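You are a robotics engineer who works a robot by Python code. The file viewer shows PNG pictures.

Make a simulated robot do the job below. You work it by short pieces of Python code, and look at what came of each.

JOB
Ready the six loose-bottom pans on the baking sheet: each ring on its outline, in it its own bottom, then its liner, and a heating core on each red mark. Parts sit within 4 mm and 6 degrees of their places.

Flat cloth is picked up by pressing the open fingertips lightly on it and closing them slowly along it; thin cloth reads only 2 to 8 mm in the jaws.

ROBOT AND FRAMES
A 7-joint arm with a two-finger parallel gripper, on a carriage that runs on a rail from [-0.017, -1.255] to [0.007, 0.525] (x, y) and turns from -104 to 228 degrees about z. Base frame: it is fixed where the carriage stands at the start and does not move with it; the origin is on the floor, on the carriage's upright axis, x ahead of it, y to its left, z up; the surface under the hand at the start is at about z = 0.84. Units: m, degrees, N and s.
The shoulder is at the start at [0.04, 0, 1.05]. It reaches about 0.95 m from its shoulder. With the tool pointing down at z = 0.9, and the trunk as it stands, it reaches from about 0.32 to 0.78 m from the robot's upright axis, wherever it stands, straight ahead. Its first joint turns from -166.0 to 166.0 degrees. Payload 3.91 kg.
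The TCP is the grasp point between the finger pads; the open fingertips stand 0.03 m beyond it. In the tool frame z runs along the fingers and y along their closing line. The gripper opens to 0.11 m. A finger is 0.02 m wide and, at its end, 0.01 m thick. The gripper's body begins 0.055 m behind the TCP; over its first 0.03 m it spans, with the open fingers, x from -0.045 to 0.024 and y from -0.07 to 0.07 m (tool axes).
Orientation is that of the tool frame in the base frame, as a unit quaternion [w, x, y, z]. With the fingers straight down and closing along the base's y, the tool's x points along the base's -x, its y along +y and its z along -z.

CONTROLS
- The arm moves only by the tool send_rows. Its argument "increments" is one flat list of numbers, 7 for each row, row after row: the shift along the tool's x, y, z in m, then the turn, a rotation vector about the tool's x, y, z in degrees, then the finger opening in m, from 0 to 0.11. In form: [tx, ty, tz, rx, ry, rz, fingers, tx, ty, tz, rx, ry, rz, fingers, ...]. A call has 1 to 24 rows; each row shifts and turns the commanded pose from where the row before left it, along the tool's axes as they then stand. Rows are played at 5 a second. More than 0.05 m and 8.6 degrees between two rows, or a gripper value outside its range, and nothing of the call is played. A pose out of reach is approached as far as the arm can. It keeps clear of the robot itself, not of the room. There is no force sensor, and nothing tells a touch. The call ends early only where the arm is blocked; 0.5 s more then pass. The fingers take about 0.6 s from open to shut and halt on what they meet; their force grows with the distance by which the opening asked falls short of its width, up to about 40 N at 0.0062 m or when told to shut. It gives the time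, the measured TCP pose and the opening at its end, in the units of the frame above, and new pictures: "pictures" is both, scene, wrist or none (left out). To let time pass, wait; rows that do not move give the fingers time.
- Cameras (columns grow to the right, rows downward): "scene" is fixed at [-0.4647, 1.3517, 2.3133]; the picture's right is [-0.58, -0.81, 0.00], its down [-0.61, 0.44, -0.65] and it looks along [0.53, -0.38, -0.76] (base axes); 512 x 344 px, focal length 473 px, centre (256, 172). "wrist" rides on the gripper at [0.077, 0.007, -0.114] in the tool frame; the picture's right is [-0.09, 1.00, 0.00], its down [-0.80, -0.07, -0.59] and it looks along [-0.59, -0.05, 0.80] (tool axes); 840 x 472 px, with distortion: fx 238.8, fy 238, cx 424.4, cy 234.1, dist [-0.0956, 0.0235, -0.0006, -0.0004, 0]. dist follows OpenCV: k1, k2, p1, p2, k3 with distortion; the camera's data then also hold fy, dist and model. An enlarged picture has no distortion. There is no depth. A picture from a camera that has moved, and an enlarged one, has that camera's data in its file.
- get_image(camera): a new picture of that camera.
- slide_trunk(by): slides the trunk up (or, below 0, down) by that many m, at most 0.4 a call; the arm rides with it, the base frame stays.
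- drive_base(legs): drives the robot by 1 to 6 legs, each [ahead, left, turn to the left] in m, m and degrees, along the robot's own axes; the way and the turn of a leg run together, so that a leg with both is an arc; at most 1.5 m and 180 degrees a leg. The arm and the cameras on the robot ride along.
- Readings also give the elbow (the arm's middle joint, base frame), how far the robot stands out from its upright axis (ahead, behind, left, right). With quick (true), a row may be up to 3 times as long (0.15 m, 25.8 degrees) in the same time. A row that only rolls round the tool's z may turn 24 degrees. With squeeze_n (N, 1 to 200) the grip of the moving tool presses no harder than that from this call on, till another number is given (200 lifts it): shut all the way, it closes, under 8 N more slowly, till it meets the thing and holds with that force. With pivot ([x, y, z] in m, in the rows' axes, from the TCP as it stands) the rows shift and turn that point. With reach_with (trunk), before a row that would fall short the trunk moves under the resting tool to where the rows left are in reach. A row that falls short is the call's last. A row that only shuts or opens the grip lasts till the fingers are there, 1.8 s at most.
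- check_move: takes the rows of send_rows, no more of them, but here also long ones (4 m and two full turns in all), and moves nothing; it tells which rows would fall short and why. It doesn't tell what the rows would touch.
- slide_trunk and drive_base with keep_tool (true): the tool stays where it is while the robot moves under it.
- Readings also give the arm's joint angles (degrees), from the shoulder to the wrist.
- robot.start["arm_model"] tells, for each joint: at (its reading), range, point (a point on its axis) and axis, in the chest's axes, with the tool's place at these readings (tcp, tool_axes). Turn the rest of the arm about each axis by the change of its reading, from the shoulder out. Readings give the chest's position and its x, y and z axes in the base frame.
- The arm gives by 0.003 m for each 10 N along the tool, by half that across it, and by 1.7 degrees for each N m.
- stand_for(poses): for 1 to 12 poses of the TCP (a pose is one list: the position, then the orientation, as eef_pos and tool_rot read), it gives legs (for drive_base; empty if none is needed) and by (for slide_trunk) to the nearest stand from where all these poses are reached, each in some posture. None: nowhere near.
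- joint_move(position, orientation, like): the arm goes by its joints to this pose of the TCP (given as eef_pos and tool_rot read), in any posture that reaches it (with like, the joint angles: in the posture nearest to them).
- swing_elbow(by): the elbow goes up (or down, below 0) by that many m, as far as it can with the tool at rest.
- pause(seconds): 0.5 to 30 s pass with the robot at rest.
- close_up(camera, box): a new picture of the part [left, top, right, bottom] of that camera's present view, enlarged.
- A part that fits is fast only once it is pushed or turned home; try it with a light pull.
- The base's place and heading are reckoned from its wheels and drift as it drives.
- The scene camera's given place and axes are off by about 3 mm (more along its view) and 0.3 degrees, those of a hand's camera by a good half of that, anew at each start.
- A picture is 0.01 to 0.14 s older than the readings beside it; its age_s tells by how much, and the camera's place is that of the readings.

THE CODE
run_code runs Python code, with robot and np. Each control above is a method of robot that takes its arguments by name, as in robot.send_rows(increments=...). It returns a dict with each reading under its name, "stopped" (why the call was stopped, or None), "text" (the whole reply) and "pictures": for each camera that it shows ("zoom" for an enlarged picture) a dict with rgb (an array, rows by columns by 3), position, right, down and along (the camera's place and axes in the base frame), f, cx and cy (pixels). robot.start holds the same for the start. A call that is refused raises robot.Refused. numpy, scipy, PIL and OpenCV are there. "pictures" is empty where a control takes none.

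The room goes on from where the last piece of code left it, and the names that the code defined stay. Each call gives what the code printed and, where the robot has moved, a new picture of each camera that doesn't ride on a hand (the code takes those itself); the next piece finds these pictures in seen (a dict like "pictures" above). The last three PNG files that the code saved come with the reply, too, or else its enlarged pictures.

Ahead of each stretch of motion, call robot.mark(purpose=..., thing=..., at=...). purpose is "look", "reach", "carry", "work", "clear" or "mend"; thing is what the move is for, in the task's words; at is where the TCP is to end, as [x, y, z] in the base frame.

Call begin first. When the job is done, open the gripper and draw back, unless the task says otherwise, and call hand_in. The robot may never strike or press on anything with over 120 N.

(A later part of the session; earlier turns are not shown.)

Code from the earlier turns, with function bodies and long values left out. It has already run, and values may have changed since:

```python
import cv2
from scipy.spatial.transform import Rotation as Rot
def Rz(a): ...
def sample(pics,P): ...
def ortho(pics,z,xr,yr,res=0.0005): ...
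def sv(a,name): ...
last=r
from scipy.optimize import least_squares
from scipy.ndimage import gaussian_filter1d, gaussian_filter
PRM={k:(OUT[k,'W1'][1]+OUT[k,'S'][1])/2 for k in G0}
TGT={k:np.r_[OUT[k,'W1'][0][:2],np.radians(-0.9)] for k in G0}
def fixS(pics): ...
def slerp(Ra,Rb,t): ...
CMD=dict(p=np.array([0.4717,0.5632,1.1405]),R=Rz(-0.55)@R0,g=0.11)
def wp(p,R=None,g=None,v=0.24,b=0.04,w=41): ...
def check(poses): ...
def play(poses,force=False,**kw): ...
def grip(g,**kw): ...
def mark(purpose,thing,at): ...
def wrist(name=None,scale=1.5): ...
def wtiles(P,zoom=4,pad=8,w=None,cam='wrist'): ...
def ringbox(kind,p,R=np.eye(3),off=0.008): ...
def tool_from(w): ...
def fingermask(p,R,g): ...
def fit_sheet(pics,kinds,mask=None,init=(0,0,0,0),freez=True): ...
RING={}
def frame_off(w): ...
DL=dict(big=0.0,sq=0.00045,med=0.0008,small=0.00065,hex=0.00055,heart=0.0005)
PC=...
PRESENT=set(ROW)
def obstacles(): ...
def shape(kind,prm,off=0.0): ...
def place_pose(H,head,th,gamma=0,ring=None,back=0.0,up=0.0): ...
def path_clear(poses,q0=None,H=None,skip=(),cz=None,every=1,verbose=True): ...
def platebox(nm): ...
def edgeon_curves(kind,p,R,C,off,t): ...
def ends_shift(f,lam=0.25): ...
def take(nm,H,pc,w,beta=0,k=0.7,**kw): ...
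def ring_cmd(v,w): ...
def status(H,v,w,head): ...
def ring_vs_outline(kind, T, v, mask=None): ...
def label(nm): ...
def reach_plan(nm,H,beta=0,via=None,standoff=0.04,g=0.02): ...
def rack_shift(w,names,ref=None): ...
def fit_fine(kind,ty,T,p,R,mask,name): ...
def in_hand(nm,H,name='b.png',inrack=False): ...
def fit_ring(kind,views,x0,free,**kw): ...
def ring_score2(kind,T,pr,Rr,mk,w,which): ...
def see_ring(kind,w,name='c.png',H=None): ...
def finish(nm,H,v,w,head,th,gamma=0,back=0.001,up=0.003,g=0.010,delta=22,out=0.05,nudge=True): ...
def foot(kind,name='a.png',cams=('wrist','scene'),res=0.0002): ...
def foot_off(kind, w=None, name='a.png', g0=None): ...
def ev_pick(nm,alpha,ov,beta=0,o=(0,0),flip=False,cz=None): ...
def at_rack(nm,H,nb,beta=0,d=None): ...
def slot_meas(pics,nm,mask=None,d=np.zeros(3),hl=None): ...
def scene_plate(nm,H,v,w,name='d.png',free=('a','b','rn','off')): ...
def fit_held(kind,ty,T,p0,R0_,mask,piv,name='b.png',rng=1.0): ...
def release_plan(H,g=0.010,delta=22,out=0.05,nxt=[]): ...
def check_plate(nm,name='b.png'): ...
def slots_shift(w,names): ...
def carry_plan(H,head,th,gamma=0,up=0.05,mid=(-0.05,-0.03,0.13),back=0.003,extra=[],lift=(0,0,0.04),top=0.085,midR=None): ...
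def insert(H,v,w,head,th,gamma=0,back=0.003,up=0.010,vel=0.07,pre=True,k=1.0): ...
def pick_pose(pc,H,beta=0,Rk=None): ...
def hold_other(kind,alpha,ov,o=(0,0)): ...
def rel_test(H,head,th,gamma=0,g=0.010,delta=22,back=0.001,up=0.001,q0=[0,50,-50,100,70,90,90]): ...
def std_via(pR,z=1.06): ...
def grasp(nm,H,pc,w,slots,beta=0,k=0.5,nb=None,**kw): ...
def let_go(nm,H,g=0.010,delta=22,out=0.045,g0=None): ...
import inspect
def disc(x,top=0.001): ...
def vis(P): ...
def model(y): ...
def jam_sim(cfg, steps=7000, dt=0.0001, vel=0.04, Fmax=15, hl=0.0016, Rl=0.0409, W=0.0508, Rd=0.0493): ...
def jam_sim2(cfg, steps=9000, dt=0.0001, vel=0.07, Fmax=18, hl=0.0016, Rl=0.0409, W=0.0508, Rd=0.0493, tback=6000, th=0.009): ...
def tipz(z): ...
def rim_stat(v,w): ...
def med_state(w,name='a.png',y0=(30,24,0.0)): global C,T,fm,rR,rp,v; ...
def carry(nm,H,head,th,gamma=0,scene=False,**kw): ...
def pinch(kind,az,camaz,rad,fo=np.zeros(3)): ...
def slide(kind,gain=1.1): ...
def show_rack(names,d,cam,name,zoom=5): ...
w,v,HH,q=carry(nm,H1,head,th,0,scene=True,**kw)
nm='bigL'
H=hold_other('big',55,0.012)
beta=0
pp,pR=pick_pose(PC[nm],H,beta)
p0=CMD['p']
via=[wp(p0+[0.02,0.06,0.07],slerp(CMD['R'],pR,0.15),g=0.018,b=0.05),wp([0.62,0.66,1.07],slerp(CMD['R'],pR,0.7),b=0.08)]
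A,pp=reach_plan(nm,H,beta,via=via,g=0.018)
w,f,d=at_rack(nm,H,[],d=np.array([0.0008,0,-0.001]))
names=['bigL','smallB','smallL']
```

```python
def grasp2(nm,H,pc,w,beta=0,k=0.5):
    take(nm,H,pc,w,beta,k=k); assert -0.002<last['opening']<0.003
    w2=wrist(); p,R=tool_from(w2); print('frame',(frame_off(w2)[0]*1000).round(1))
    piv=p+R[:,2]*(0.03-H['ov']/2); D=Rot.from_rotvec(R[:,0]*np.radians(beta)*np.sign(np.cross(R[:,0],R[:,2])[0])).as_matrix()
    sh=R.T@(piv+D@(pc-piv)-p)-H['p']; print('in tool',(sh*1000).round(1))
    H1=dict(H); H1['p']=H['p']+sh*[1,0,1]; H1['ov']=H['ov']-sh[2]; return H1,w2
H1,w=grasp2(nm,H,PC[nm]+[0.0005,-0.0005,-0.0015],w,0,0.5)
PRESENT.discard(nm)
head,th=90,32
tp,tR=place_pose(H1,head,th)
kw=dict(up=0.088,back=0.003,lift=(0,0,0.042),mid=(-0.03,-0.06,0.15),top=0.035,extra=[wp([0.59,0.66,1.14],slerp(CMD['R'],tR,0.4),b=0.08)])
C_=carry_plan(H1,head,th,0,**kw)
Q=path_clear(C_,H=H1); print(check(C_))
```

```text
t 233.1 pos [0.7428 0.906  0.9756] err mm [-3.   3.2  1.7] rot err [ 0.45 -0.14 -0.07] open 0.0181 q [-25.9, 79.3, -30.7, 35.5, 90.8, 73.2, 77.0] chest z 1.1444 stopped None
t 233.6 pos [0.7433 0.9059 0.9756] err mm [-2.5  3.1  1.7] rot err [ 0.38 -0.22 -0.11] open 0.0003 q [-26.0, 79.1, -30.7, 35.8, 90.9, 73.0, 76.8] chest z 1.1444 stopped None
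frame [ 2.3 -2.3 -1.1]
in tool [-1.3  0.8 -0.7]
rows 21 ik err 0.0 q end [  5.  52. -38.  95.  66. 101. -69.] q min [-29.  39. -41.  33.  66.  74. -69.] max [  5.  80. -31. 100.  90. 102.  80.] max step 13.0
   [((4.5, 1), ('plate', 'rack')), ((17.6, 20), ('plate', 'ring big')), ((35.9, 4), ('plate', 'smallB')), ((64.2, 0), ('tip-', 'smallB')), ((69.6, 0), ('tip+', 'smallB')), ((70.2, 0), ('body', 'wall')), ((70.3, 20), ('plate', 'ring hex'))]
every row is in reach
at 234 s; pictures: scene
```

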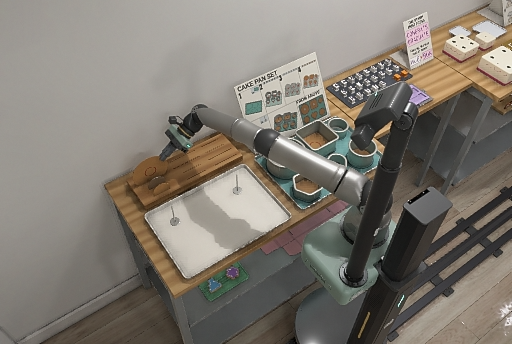

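```python
w,v,HH,q=carry(nm,H1,head,th,0,scene=True,**kw)
```

```text
rows 21 ik err 0.0 q end [  5.  52. -38.  95.  66. 101. -69.] q min [-29.  39. -41.  33.  66.  74. -69.] max [  5.  80. -31. 100.  90. 102.  80.] max step 13.0
   [((4.5, 1), ('plate', 'rack')), ((17.6, 20), ('plate', 'ring big')), ((35.9, 4), ('plate', 'smallB')), ((64.2, 0), ('tip-', 'smallB')), ((69.6, 0), ('tip+', 'smallB')), ((70.2, 0), ('body', 'wall')), ((70.3, 20), ('plate', 'ring hex'))]
t 238.3 pos [0.5193 0.4149 1.0218] err mm [-0.9  4.  -0.4] rot err [0.31 0.19 0.09] open 0.0003 q [5.4, 51.5, -36.6, 96.0, 65.5, 99.9, -68.5] chest z 1.1424 stopped None
in hand: tilt [ 0.9  0.  -0.3] shift [-0.86 -0.81 -0.02] [(-0.9, 334), None] 0.04 130
ring [-0.6 -0.  -0.4] 0.0 0.054 255 frame [ 1.5 -2.8  0.6] [(3606, [-0.6, -0.0, -0.4]), (3606, [-0.6, -0.0, -0.4]), (3606, [-0.6, -0.0, -0.4]), (3606, [-0.6, -0.0, -0.4])]
scene: ring shift [-1.2  1.6  0. ] 0.18 204 plate tool x 0.2 z 0.0 spin -3.67 size -0.17 0.17 167
at 238 s; pictures: scene, b.png, c.png, a.png
```

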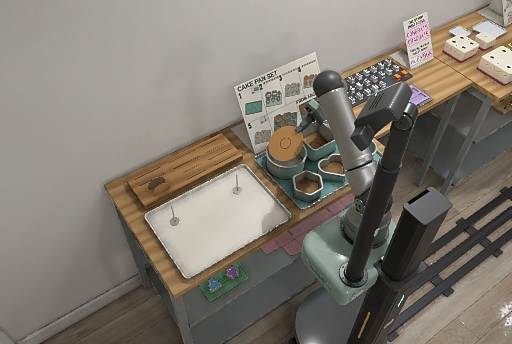

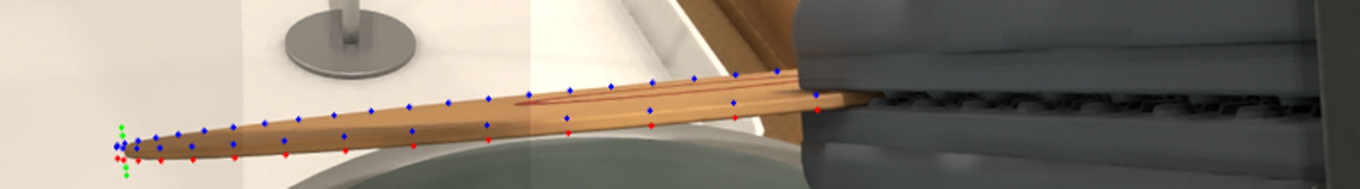

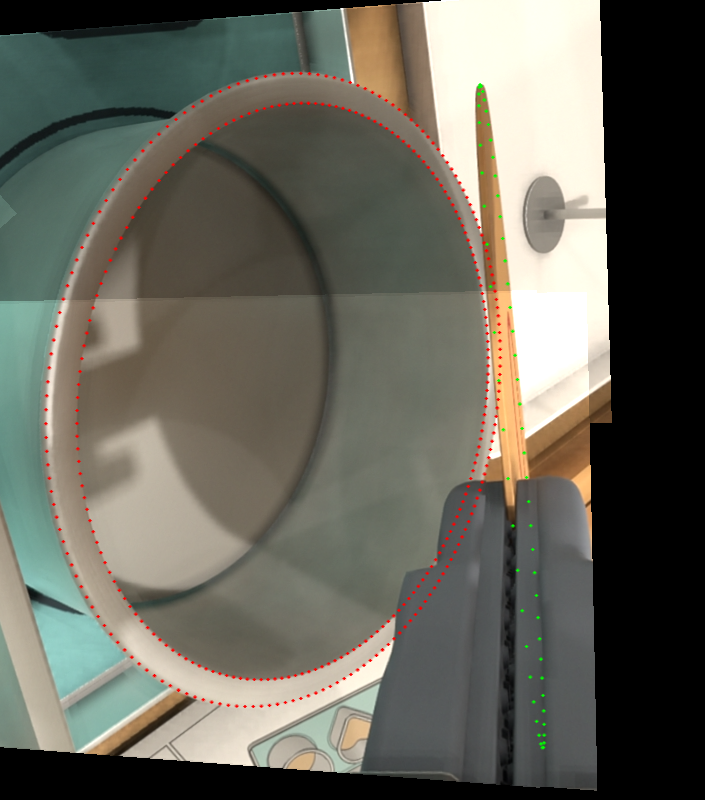

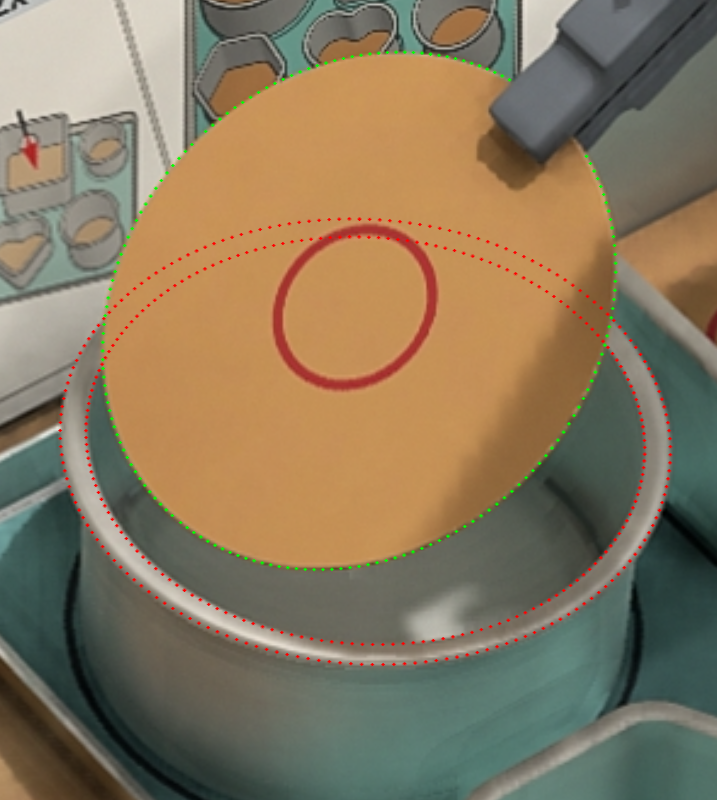

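```python
th=33
w,v=insert(HH,v,w,head,th,0,back=0.0035,up=0.0055,vel=0.08,k=0.4)
```

```text
move [ -1.   -0.6 -80.1]
t 239.9 pos [0.5204 0.4135 0.9399] err mm [ 1.1  3.2 -2.3] rot err [ 0.41 -0.07  0.25] open 0.0003 q [7.8, 60.2, -33.4, 93.8, 68.4, 96.0, -73.4] chest z 1.1435 stopped None
ring [ 2.  -0.6 -0. ] 0.0 0.122 250 frame [-1.2 -0.8  1.2] [(3186, [2.0, -0.6, -0.0]), (3186, [2.0, -0.6, -0.0]), (3186, [2.0, -0.6, -0.0]), (3186, [2.0, -0.6, -0.0])]
ring in command frame [ 0.8 -1.3  1.2]
low edge: height 7.1, on lip by 0.7 | wall gap -0.0 | lateral 1.0 | finger-rim 8.3 | tilt 32.7
at 240 s; pictures: scene, c.png
```

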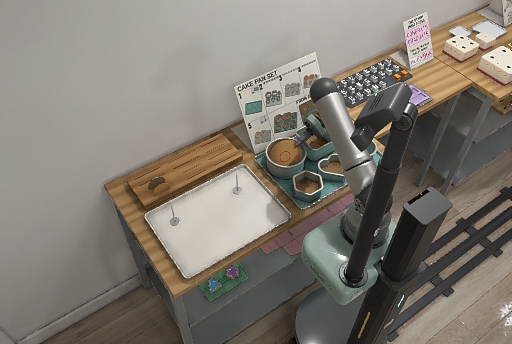

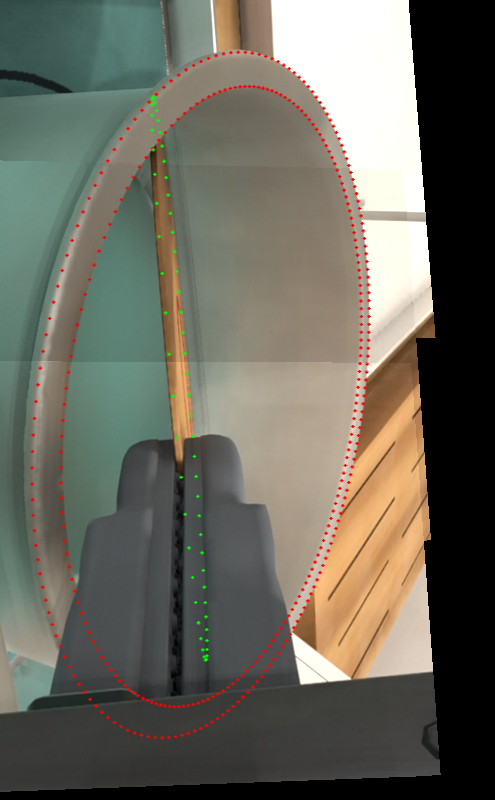

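```python
r=let_go('bigL',HH,0.0105,25,g0=0.005)
```

```text
rows 7 ik err 0.0 q end [ -5.  50. -46. 100.  61.  80. -67.] q min [ -7.  50. -46.  94.  61.  77. -73.] max [  7.  60. -34. 102.  68.  95. -67.] max step 5.0
   [((6.5, 2), ('tip-', 'ring big')), ((8.2, 0), ('fin-', 'ring big')), ((13.5, 0), ('fin-', 'ring sq')), ((19.4, 0), ('tip-', 'ring sq')), ((23.1, 0), ('tip+', 'ring big')), ((25.2, 0), ('fin+', 'ring big')), ((45.2, 5), ('tip+', 'ring sq'))]
t 242.0 pos [0.5173 0.3951 0.983 ] err mm [-1.9  2.3 -0.9] rot err [ 0.34 -0.3   0.04] open 0.0102 q [-6.0, 50.3, -46.6, 101.1, 62.0, 80.4, -68.4] chest z 1.1429 stopped None
ring [ 0.7  1.3 -1.1] 0.0 0.044 281 frame [ 2.  -1.9  1.1] [(4771, [0.7, 1.3, -1.1]), (4771, [0.7, 1.3, -1.1]), (4771, [0.7, 1.3, -1.1]), (4771, [0.7, 1.3, -1.1])]
vs outline None turn 0.0
scene ring vs TGT [ 2.9 -0.7] 0.26 326
at 242 s; pictures: scene, b.png
```

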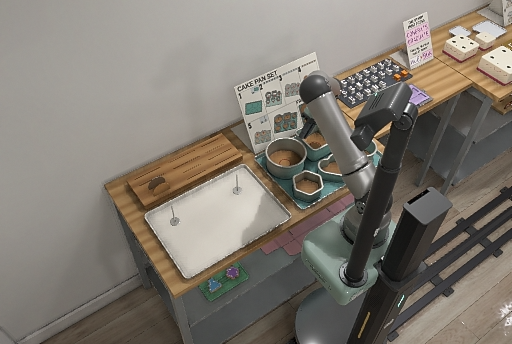

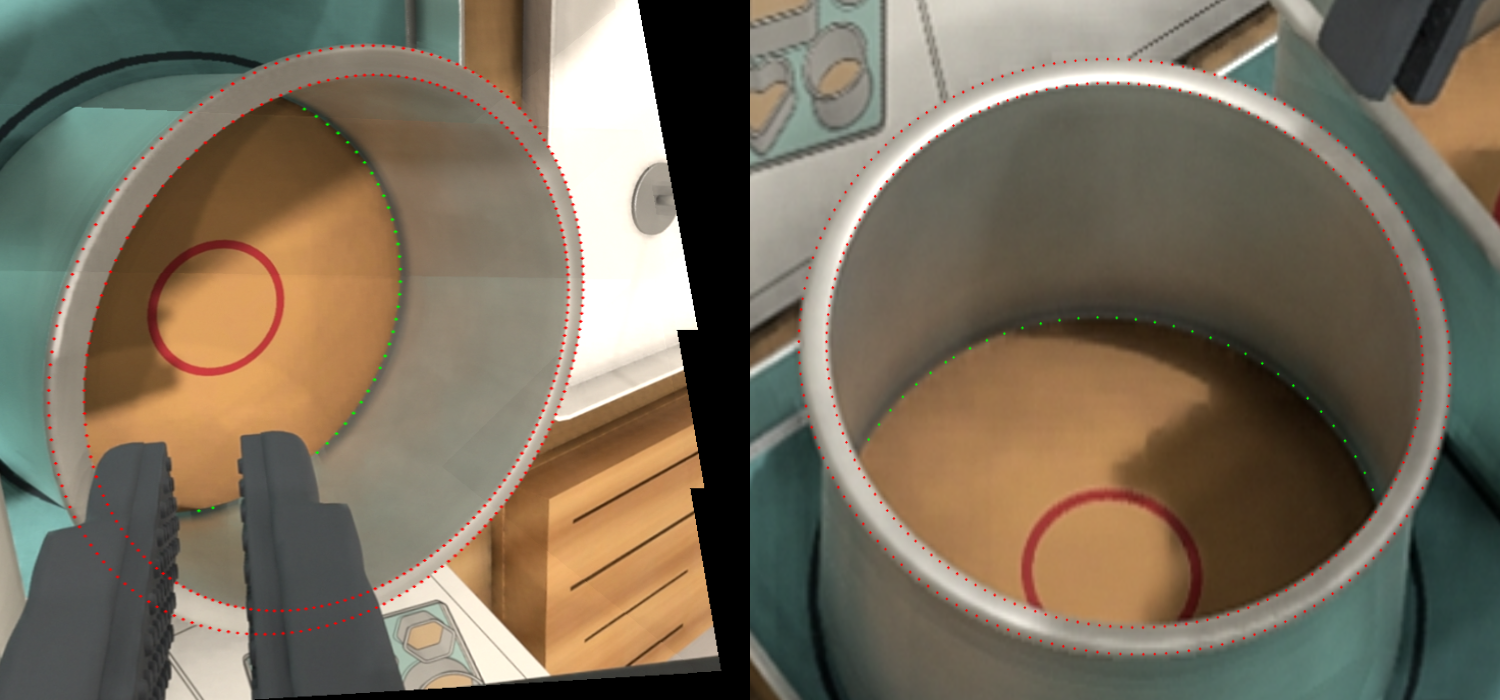

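```python
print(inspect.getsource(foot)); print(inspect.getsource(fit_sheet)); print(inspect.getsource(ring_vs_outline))
w,v,d=foot_off('big')
print(foot('big','a.png'))
```

```text
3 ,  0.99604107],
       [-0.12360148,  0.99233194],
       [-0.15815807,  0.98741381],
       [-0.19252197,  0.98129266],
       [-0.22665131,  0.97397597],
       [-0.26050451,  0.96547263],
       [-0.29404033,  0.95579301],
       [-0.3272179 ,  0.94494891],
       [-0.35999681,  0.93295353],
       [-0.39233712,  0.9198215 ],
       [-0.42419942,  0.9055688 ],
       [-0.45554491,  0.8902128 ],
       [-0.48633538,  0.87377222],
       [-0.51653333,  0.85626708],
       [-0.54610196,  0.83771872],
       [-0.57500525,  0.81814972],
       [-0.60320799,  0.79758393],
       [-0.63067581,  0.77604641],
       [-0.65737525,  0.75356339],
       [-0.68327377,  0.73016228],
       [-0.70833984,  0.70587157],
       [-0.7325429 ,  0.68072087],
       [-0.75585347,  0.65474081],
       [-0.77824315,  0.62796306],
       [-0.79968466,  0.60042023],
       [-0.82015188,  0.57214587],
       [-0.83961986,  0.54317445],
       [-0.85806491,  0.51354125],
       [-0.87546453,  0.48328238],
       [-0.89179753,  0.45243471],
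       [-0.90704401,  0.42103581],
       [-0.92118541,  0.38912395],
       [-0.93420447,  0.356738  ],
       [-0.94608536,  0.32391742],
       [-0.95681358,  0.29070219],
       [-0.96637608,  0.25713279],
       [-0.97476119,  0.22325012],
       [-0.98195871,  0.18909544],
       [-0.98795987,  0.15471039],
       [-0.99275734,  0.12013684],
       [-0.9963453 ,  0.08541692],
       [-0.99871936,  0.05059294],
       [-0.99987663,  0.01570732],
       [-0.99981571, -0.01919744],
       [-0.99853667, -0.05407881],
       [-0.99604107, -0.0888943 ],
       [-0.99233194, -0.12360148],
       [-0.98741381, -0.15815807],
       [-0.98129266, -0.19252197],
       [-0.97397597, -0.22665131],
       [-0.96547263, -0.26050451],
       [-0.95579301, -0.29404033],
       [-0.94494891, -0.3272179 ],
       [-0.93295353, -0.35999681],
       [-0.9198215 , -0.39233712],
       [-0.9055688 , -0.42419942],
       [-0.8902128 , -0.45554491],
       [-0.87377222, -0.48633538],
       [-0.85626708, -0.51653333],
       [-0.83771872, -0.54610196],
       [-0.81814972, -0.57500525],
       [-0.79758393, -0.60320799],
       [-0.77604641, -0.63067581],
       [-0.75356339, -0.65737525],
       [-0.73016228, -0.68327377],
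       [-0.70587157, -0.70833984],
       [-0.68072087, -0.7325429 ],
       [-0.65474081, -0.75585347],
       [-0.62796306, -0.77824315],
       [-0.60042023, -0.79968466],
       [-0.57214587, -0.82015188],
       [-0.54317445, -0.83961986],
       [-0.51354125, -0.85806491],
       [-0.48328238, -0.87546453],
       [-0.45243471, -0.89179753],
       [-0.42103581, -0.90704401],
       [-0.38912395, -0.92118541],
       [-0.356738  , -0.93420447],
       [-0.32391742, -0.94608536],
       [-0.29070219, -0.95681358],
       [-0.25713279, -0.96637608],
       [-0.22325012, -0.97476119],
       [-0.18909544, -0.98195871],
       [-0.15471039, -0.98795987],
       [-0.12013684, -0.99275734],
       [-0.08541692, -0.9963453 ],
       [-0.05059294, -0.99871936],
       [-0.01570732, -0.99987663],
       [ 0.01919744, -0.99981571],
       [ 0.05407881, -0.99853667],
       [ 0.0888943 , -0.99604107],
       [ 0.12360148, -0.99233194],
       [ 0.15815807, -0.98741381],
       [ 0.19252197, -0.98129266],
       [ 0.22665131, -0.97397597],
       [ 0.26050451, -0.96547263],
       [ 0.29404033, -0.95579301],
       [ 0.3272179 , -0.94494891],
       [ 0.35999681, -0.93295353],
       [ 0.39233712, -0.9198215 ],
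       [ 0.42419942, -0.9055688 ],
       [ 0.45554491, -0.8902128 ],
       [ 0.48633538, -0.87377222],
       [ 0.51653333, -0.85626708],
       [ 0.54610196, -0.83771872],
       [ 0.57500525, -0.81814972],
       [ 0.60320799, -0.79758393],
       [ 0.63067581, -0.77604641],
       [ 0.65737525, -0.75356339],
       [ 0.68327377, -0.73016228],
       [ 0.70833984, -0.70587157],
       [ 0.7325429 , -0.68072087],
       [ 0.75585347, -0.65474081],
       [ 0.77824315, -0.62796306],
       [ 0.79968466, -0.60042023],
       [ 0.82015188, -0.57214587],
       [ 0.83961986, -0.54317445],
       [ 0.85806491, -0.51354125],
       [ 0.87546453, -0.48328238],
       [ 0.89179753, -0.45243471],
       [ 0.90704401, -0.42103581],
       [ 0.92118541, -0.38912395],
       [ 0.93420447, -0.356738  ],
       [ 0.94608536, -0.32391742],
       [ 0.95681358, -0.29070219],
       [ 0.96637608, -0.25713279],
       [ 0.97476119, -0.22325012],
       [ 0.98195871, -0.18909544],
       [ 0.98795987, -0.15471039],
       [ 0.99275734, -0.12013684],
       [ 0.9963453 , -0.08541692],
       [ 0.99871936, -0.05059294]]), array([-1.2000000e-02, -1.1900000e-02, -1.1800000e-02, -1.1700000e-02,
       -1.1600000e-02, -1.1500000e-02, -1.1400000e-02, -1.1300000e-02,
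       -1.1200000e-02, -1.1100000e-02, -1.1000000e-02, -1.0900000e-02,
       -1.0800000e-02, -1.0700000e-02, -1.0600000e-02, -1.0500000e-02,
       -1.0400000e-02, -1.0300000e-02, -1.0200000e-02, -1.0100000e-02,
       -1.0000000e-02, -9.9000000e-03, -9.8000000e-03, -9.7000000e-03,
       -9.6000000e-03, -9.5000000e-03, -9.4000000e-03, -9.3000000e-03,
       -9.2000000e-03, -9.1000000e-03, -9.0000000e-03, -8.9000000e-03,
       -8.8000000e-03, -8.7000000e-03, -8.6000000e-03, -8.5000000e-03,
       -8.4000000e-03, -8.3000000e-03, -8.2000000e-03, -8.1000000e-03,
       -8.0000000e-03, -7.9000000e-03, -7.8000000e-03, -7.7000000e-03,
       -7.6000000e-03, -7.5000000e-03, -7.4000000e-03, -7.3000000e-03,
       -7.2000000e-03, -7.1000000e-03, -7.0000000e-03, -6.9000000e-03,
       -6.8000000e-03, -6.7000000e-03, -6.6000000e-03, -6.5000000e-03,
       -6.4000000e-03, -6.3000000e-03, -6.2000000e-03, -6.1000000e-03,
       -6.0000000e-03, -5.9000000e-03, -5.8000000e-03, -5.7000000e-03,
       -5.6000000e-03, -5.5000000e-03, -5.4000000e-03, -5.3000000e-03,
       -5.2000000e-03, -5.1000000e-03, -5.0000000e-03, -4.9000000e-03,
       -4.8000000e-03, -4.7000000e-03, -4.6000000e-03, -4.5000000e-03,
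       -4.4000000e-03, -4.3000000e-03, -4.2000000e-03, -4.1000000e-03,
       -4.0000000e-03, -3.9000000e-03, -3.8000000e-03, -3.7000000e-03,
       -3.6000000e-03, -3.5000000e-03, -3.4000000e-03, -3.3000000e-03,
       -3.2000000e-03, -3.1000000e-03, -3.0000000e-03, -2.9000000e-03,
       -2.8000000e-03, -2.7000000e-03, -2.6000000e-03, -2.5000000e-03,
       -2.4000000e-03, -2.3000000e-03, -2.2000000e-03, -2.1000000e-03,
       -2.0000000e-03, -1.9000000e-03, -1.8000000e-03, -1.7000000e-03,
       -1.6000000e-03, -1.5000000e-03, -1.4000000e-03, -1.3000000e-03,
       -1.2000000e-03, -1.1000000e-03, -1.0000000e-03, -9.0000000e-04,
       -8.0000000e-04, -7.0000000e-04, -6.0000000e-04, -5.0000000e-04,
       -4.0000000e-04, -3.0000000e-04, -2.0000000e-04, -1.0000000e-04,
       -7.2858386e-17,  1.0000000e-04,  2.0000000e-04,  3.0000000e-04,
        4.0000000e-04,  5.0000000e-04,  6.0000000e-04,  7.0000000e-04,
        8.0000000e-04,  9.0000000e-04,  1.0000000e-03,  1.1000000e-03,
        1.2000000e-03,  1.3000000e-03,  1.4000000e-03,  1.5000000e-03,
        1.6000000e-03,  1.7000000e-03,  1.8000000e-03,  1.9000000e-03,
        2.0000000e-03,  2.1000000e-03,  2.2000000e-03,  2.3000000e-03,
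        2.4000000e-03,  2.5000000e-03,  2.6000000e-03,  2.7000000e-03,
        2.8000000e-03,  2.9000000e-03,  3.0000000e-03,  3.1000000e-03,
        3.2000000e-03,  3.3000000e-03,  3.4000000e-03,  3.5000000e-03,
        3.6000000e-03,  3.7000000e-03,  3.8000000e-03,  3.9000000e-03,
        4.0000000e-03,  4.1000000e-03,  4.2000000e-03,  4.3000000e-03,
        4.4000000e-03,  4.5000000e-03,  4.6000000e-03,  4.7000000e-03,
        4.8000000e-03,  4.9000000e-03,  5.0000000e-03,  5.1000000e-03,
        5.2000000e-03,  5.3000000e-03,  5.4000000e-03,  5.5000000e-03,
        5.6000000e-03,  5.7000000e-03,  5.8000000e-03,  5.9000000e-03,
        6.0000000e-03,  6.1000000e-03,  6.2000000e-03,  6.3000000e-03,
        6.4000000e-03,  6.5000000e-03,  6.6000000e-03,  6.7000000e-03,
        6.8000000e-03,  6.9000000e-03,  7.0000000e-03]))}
at 242 s; pictures: b.png, a.png
```

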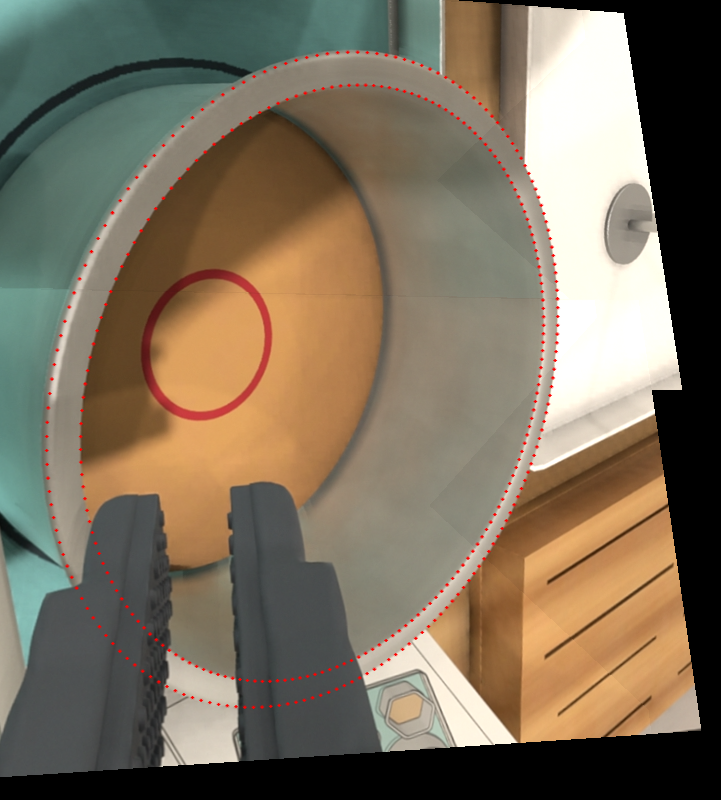

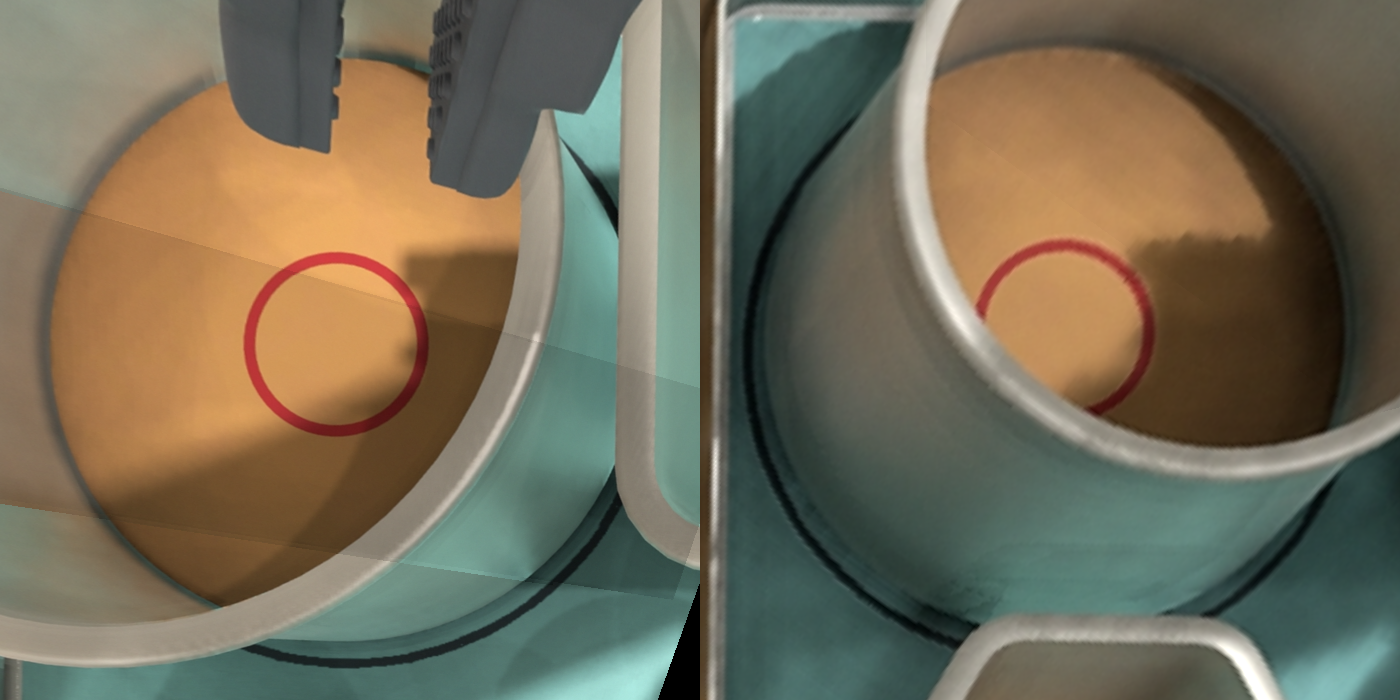

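```python
RING['big'][:2]=TGT['big'][:2]+[0.0026,0.0007]
w,v,d=pinch('big',62,152,0.0802,np.array([0,0,0.001]))
```

```text
rows 10 ik err 0.0 q end [-44.  59. -58. 104.  61.  55. -14.] q min [-45.  49. -60. 101.  59.  55. -66.] max [ -7.  59. -47. 107.  64.  79. -13.] max step 12.0
   [((4.9, 8), ('tip-', 'ring big')), ((5.7, 8), ('tip+', 'ring big')), ((10.5, 9), ('fin-', 'ring big')), ((10.7, 9), ('fin+', 'ring big')), ((29.0, 0), ('tip-', 'ring sq')), ((39.8, 9), ('tip-', 'table')), ((39.9, 9), ('tip+', 'table'))]
t 244.5 pos [0.5599 0.5579 0.9272] err mm [-1.7  1.7 -0.6] rot err [ 0.22 -0.06  0.34] open 0.0194 q [-44.2, 58.8, -57.6, 104.3, 61.9, 55.3, -14.6] chest z 1.1431 stopped None
ring [-1.  -1.4  1. ] 0.0 0.072 210 frame [ 1.7 -0.6 -0.8] [(3401, [-1.0, -1.4, 1.0]), (3400, [-1.0, -1.4, 1.0]), (3375, [-1.0, -1.5, 0.9]), (3401, [-1.0, -1.4, 1.0])]
sheet [-1.06  0.03  1.79] -0.02 med 0.1 [('big', 1), ('hex', 2), ('heart', 10), ('med', 13)]
big vs sheet [ 2.65 -0.69] z -0.8 vs own outline None
tip r 81.7 az 63.1 z 54.1 tool z [ 4.e-04  5.e-03 -1.e+00]
at 244 s; pictures: scene, b.png
```

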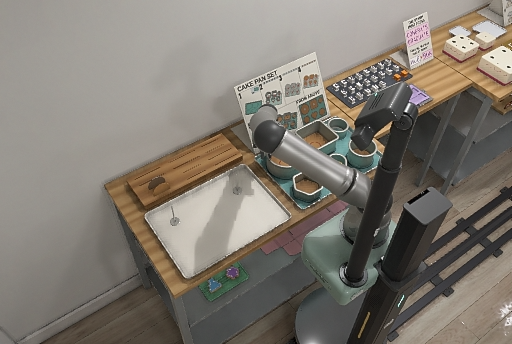

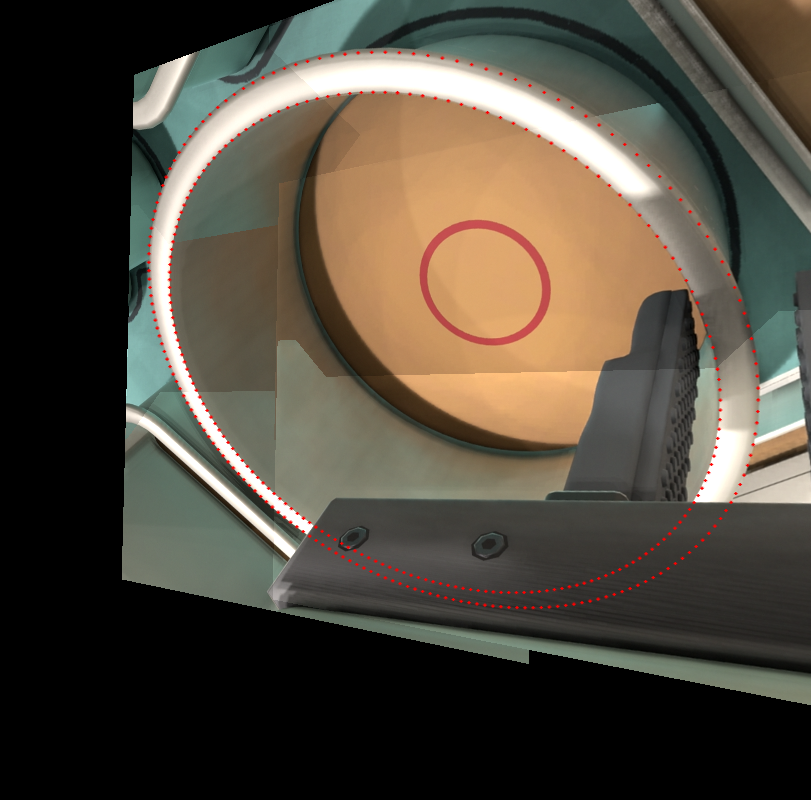

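```python
def own_outline(kind,w,v,name='a.png',cam='wrist',zs=None):
    T=wtiles(ringbox(kind,v['p'],v['R'],0.014),4 if cam=='wrist' else 6,w=w if cam=='wrist' else None,cam=cam)
    if cam=='scene': T=fixS(T)
    C=np.array(T[0]['position']); P,N=shape(kind,PRM[kind],0.0); Rk=Rz(np.degrees(TGT[kind][2])); z=v['p'][2] if zs is None else zs
    P=np.c_[P,np.zeros(len(P))]@Rk.T+np.r_[v['p'][:2],z]; N=np.c_[N,np.zeros(len(N))]@Rk.T; s=np.arange(-0.006,0.0061,0.0001)
    ok=((C-P)*N).sum(1)[:]>0.012
    if cam=='wrist': ok&=fingermask(*tool_from(w),max(last['opening'],0))(P,C)
    G=sample(T,P[:,None]+N[:,None]*s[None,:,None]).astype(float).mean(-1); Gs=gaussian_filter1d(G,3,axis=1)
    side=np.minimum(np.roll(Gs,18,1),np.roll(Gs,-18,1)); rid=(side-Gs)/(side+5); rid[:,:18]=0; rid[:,-18:]=0
    j=rid.argmax(1); ok&=(rid.max(1)>0.25)&(G.min(1)>0); t=np.zeros(len(P))
    for i in np.nonzero(ok)[0]:
        a=slice(j[i]-17,j[i]+18); wg=np.clip((side[i,j[i]]+Gs[i,j[i]])/2-Gs[i,a],0,None); t[i]=(wg*s[a]).sum()/wg.sum()
    if ok.sum()<6: print('few',ok.sum()); return None
    r=least_squares(lambda x:(N[ok,:2]@x-t[ok])*1000,np.zeros(2),loss='cauchy',f_scale=0.2,x_scale=0.001); az=np.degrees(np.arctan2(N[ok,1],N[ok,0]))%360
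    print(kind,cam,'ring - outline',(-r.x*1000).round(2),'n',ok.sum(),'res',np.median(np.abs(r.fun)).round(2),'az',az.min().round(),az.max().round())
    if name:
        h=PRM[kind][0]*0+0.1; c=v['p']; im=np.ascontiguousarray(ortho(T,z,(c[0]-h,c[0]+h),(c[1]-h,c[1]+h),0.00025)).astype(np.uint8)
        for Q in (P+N*t[:,None])[ok]: cv2.circle(im,(int((c[1]+h-Q[1])/0.00025),int((c[0]+h-Q[0])/0.00025)),1,(255,0,0),-1)
        Pf=np.c_[shape(kind,PRM[kind],-0.0031-DL[kind])[0],np.zeros(len(P))]@v['R'].T+v['p']
        for Q in Pf[::2]: cv2.circle(im,(int((c[1]+h-Q[1])/0.00025),int((c[0]+h-Q[0])/0.00025)),1,(255,255,0),-1)
        sv(im,name)
    return -r.x
d2=own_outline('big',w,v)
```

```text
big wrist ring - outline [ 3.04 -0.32] n 38 res 0.08 az 67.0 141.0
at 244 s; pictures: a.png
```

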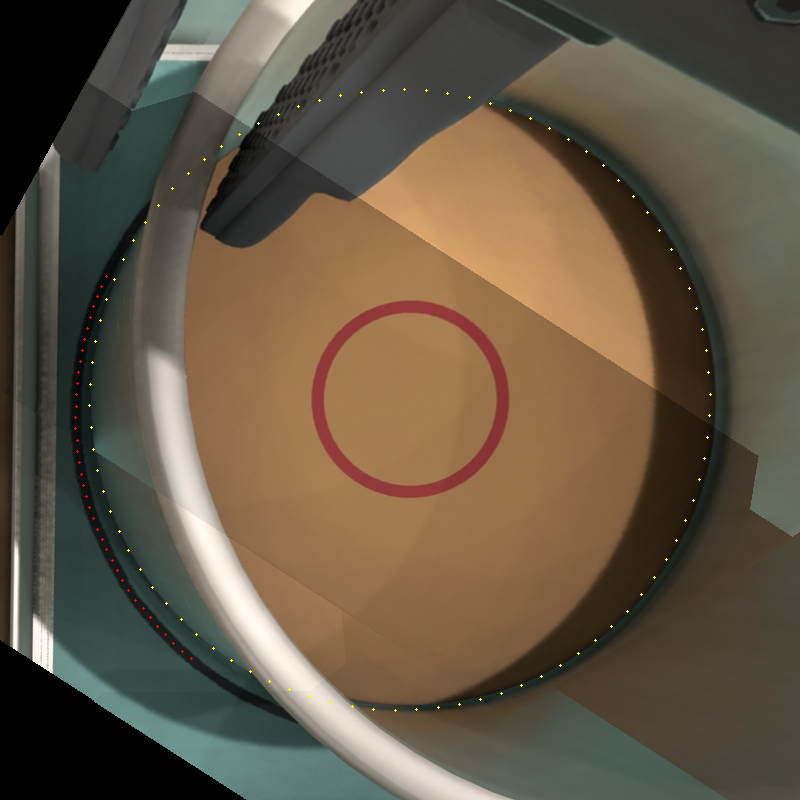

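```python
def meas(kind,name='a.png'):
    w=wrist(); v=see_ring(kind,w,None); RING[kind][:2]=v['p'][:2]; return w,v,own_outline(kind,w,v,name)
RING['big'][:2]=v['p'][:2]+[0.0007,0.0014]
grip(0.0); w,v,d=meas('big')
tp=CMD['p']-np.r_[d,0]*1.1; mark('mend','large round ring',tp)
play([(CMD['p']*0.5+tp*0.5,CMD['R'],0.0),(tp,CMD['R'],0.0)]); RING['big'][:2]-=d
w,v,d=meas('big')
```

```text
t 245.0 pos [0.5598 0.5581 0.9273] err mm [-1.8  1.9 -0.5] rot err [-0.08  0.14  0.12] open 0.0079 q [-44.4, 58.9, -57.8, 104.2, 61.6, 55.4, -14.1] chest z 1.1431 stopped None
ring [0.7 1.1 0.3] 0.0 0.054 181 frame [ 1.1 -1.3 -0.3] [(2666, [1.0, 2.3, 1.2]), (3050, [0.7, 1.1, 0.3]), (3051, [0.7, 1.1, 0.3]), (2666, [1.0, 2.3, 1.2])]
big wrist ring - outline [3.47 1.56] n 38 res 0.11 az 67.0 141.0
t 245.7 pos [0.5558 0.5568 0.928 ] err mm [-2.   2.3  0.2] rot err [-0.08  0.14  0.34] open 0.0078 q [-44.6, 58.5, -57.8, 104.9, 61.6, 55.0, -14.6] chest z 1.1431 stopped None
ring [ 0.4 -1.6  0.2] 0.0 0.074 180 frame [ 1.1 -0.5 -1.2] [(3099, [0.4, -1.6, 0.2]), (2755, [0.8, -0.4, 1.1]), (3098, [0.4, -1.6, 0.2]), (3098, [0.4, -1.6, 0.2])]
big wrist ring - outline [1.35 0.1 ] n 38 res 0.05 az 67.0 141.0
at 246 s; pictures: scene, a.png
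```

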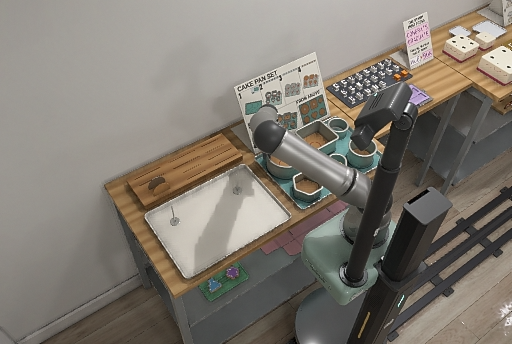

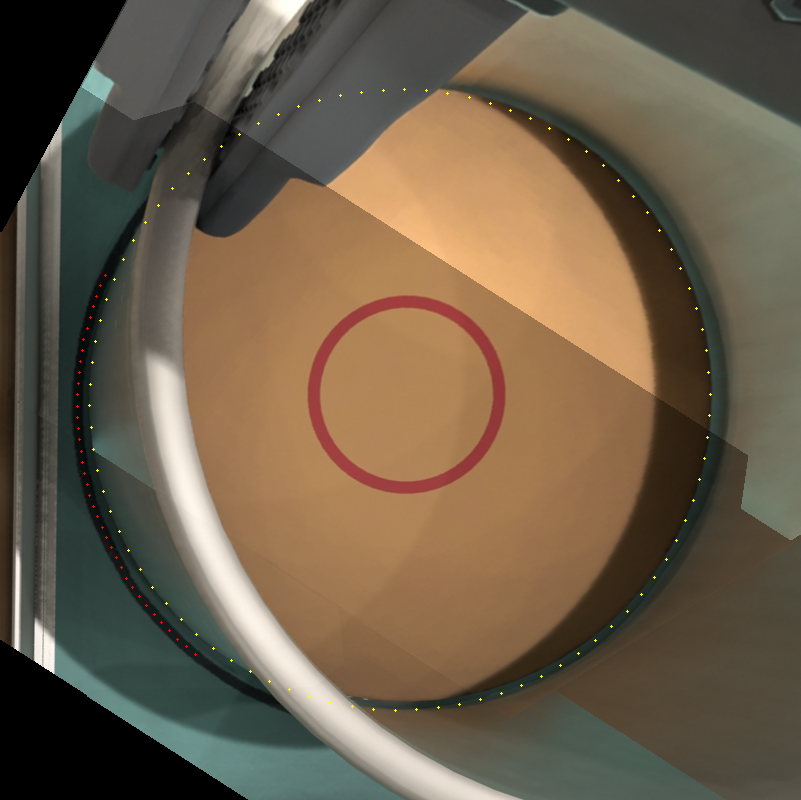

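```python
mark('clear','large round ring',CMD['p']+[0,0,0.06])
grip(0.017); w,v,d=meas('big'); RING['big'][:2]=TGT['big'][:2]+d
O=obstacles()
for a in (25,30,35,40): ev_pick('smallB',a,0.010,0)
for Hf in (hold_other,):
    H=Hf('small',35,0.010)
    for head in (20,45,70,90):
        for th in (43,45): rel_test(H,head,th,0,g=0.005,delta=22,back=0.0,up=0.001,q0=[0,50,-50,100,70,90,-50])
```

```text
t 246.2 pos [0.5556 0.558  0.9287] err mm [-2.2  3.5  0.9] rot err [ 0.31 -0.19  0.23] open 0.017 q [-44.6, 58.3, -57.7, 105.3, 62.0, 54.8, -15.1] chest z 1.1431 stopped None
ring [ 1.   2.2 -1.1] 0.0 0.062 207 frame [ 1.2 -2.4  0.2] [(3325, [1.0, 2.2, -1.1]), (3343, [1.0, 2.2, -1.1]), (3370, [1.0, 2.2, -1.1]), (3317, [1.0, 2.2, -1.0])]
big wrist ring - outline [1.31 0.41] n 37 res 0.07 az 69.0 141.0
smallB a 25 b 0 tcp [0.704 0.957 0.936] wrist [0.704 0.87  1.122] d 0.7416 lifted 0.7414 hover 0.7346 [-33.  83. -33.  21.  58.  71. 105.] 0.0 [(20.2, 'tip-', 'smallL'), (25.1, 'fin-', 'smallL'), (32.0, 'tip+', 'rack')]
smallB a 30 b 0 tcp [0.704 0.952 0.934] wrist [0.704 0.85  1.112] d 0.7328 lifted 0.7322 hover 0.7246 [-34.  79. -30.  31.  62.  67.  97.] 0.0 [(20.2, 'tip-', 'smallL'), (25.1, 'fin-', 'smallL'), (30.1, 'tip+', 'rack')]
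smallB a 35 b 0 tcp [0.704 0.948 0.931] wrist [0.704 0.831 1.099] d 0.7252 lifted 0.724 hover 0.7159 [-33.  77. -26.  37.  65.  64.  91.] 0.0 [(20.2, 'tip-', 'smallL'), (25.1, 'fin-', 'smallL'), (28.1, 'tip+', 'rack')]
smallB a 40 b 0 tcp [0.704 0.944 0.928] wrist [0.704 0.812 1.085] d 0.7188 lifted 0.7169 hover 0.7086 [-32.  76. -23.  41.  69.  62.  84.] 0.0 [(20.2, 'tip-', 'smallL'), (25.1, 'fin-', 'smallL'), (26.1, 'tip+', 'rack')]
small head 20 th 43 lip 4.4 wd [np.float64(0.522), np.float64(0.532)] incl 65 [(0.8, 'body', 'ring med', 0), (1.7, 'tip-', 'ring small', 0), (3.9, 'fin-', 'ring small', 0), (18.3, 'tip+', 'ring small', 4)]
small head 20 th 45 lip 3.7 wd [np.float64(0.522), np.float64(0.536)] incl 67 [(3.8, 'body', 'ring med', 0), (4.1, 'tip-', 'ring small', 0), (5.9, 'fin-', 'ring small', 0), (20.1, 'tip+', 'ring small', 4)]
small head 45 th 43 lip 4.4 wd [np.float64(0.6), np.float64(0.589)] incl 65 [(1.6, 'tip-', 'ring small', 0), (3.9, 'fin-', 'ring small', 0), (16.2, 'tip+', 'ring small', 0)]
small head 45 th 45 lip 3.7 wd [np.float64(0.598), np.float64(0.589)] incl 67 [(4.0, 'tip-', 'ring small', 0), (5.9, 'fin-', 'ring small', 0), (18.5, 'tip+', 'ring small', 0)]
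small head 70 th 43 lip 4.4 wd [np.float64(0.675), np.float64(0.645)] incl 65 [(1.6, 'tip-', 'ring small', 0), (3.9, 'fin-', 'ring small', 0), (16.3, 'tip+', 'ring small', 0)]
small head 70 th 45 lip 3.7 wd [np.float64(0.671), np.float64(0.641)] incl 67 [(4.0, 'tip-', 'ring small', 0), (5.9, 'fin-', 'ring small', 0), (18.5, 'tip+', 'ring small', 0)]
small head 90 th 43 lip 4.4 wd [np.float64(0.725), np.float64(0.683)] incl 65 [(1.7, 'tip-', 'ring small', 0), (3.9, 'fin-', 'ring small', 0), (16.2, 'tip+', 'ring small', 0)]
small head 90 th 45 lip 3.7 wd [np.float64(0.72), np.float64(0.677)] incl 67 [(4.0, 'tip-', 'ring small', 0), (5.9, 'fin-', 'ring small', 0), (18.5, 'tip+', 'ring small', 0)]
at 246 s; pictures: scene, a.png
```

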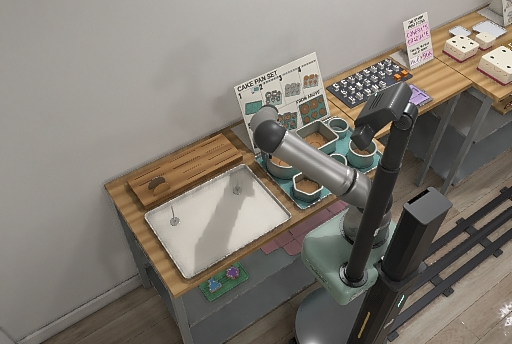

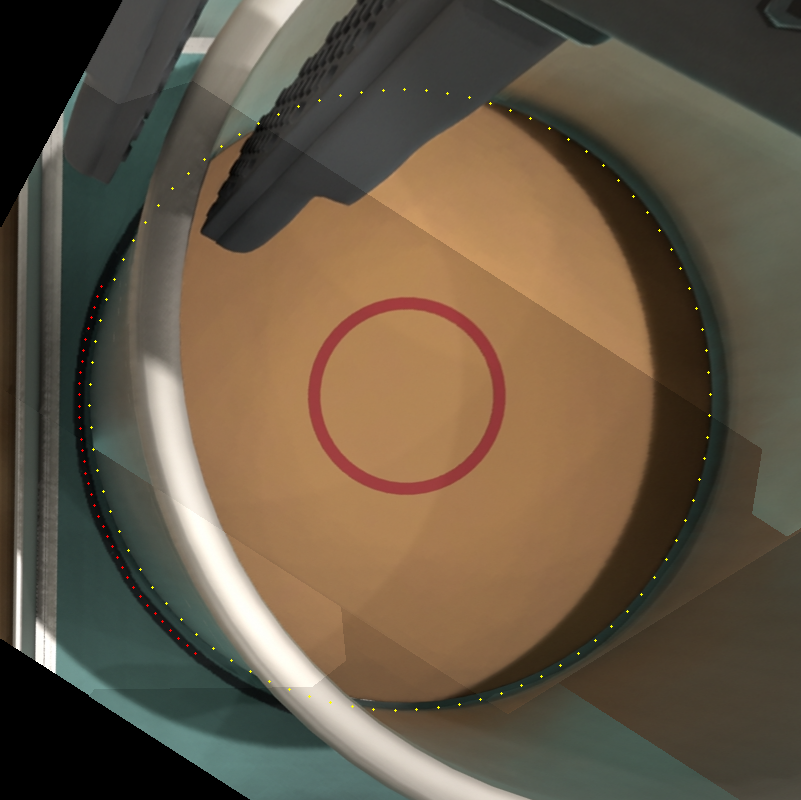

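```python
nm='smallB'; H=hold_other('small',37,0.010); beta=0
pp,pR=pick_pose(PC[nm],H,beta); p0=CMD['p']
via=[wp(p0+[0,0,0.05],v=0.1,b=0.012),wp(p0+[0.03,0.08,0.11],slerp(CMD['R'],pR,0.3),g=0.018,b=0.06)]
A,pp=reach_plan(nm,H,beta,via=via,g=0.018)
Q=path_clear(A); print(check(A+[(pp+[0.003,0,0.001],pR,0.018)]))
mark('reach',label(nm),pp)
play(A)
w,f,d=at_rack(nm,H,[],d=np.array([0.0005,0,-0.001]))
names=['smallB','smallL']
sv(np.hstack([show_rack(names,np.array([0.0005,0,-0.001]),'wrist',None),show_rack(names,np.array([0.0005,0,-0.001]),'scene',None,6)]),'c.png')
```

```text
rows 15 ik err 0.0 q end [-39.  76. -48.  46.  88.  73.  83.] q min [-47.  54. -63.  46.  57.  56. -14.] max [-39.  76. -48. 105.  88.  81.  83.] max step 10.0
   [((2.2, 0), ('tip+', 'ring big')), ((6.0, 0), ('tip-', 'ring big')), ((17.1, 0), ('fin+', 'ring big')), ((18.6, 0), ('fin-', 'ring big')), ((31.3, 14), ('tip+', 'smallB')), ((31.3, 14), ('tip-', 'smallB')), ((36.8, 14), ('tip-', 'smallL'))]
every row is in reach
t 249.7 pos [0.7038 0.9225 0.9609] err mm [-0.4  0.  -1.2] rot err [-0.05  0.03  0.44] open 0.0179 q [-38.6, 75.8, -45.8, 45.3, 85.9, 72.7, 83.0] chest z 1.1432 stopped None
edge-on [ 1.32 -0.   -1.  ] [ 0.    0.28 -0.09] [(np.float64(2.1), 233), (np.float64(-1.85), 42)] 0.032 150 with ends [ 1.32 -1.96 -1.23] frame [-0.8 -0.2  0.9]
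at 250 s; pictures: scene, a.png, b.png, c.png
```

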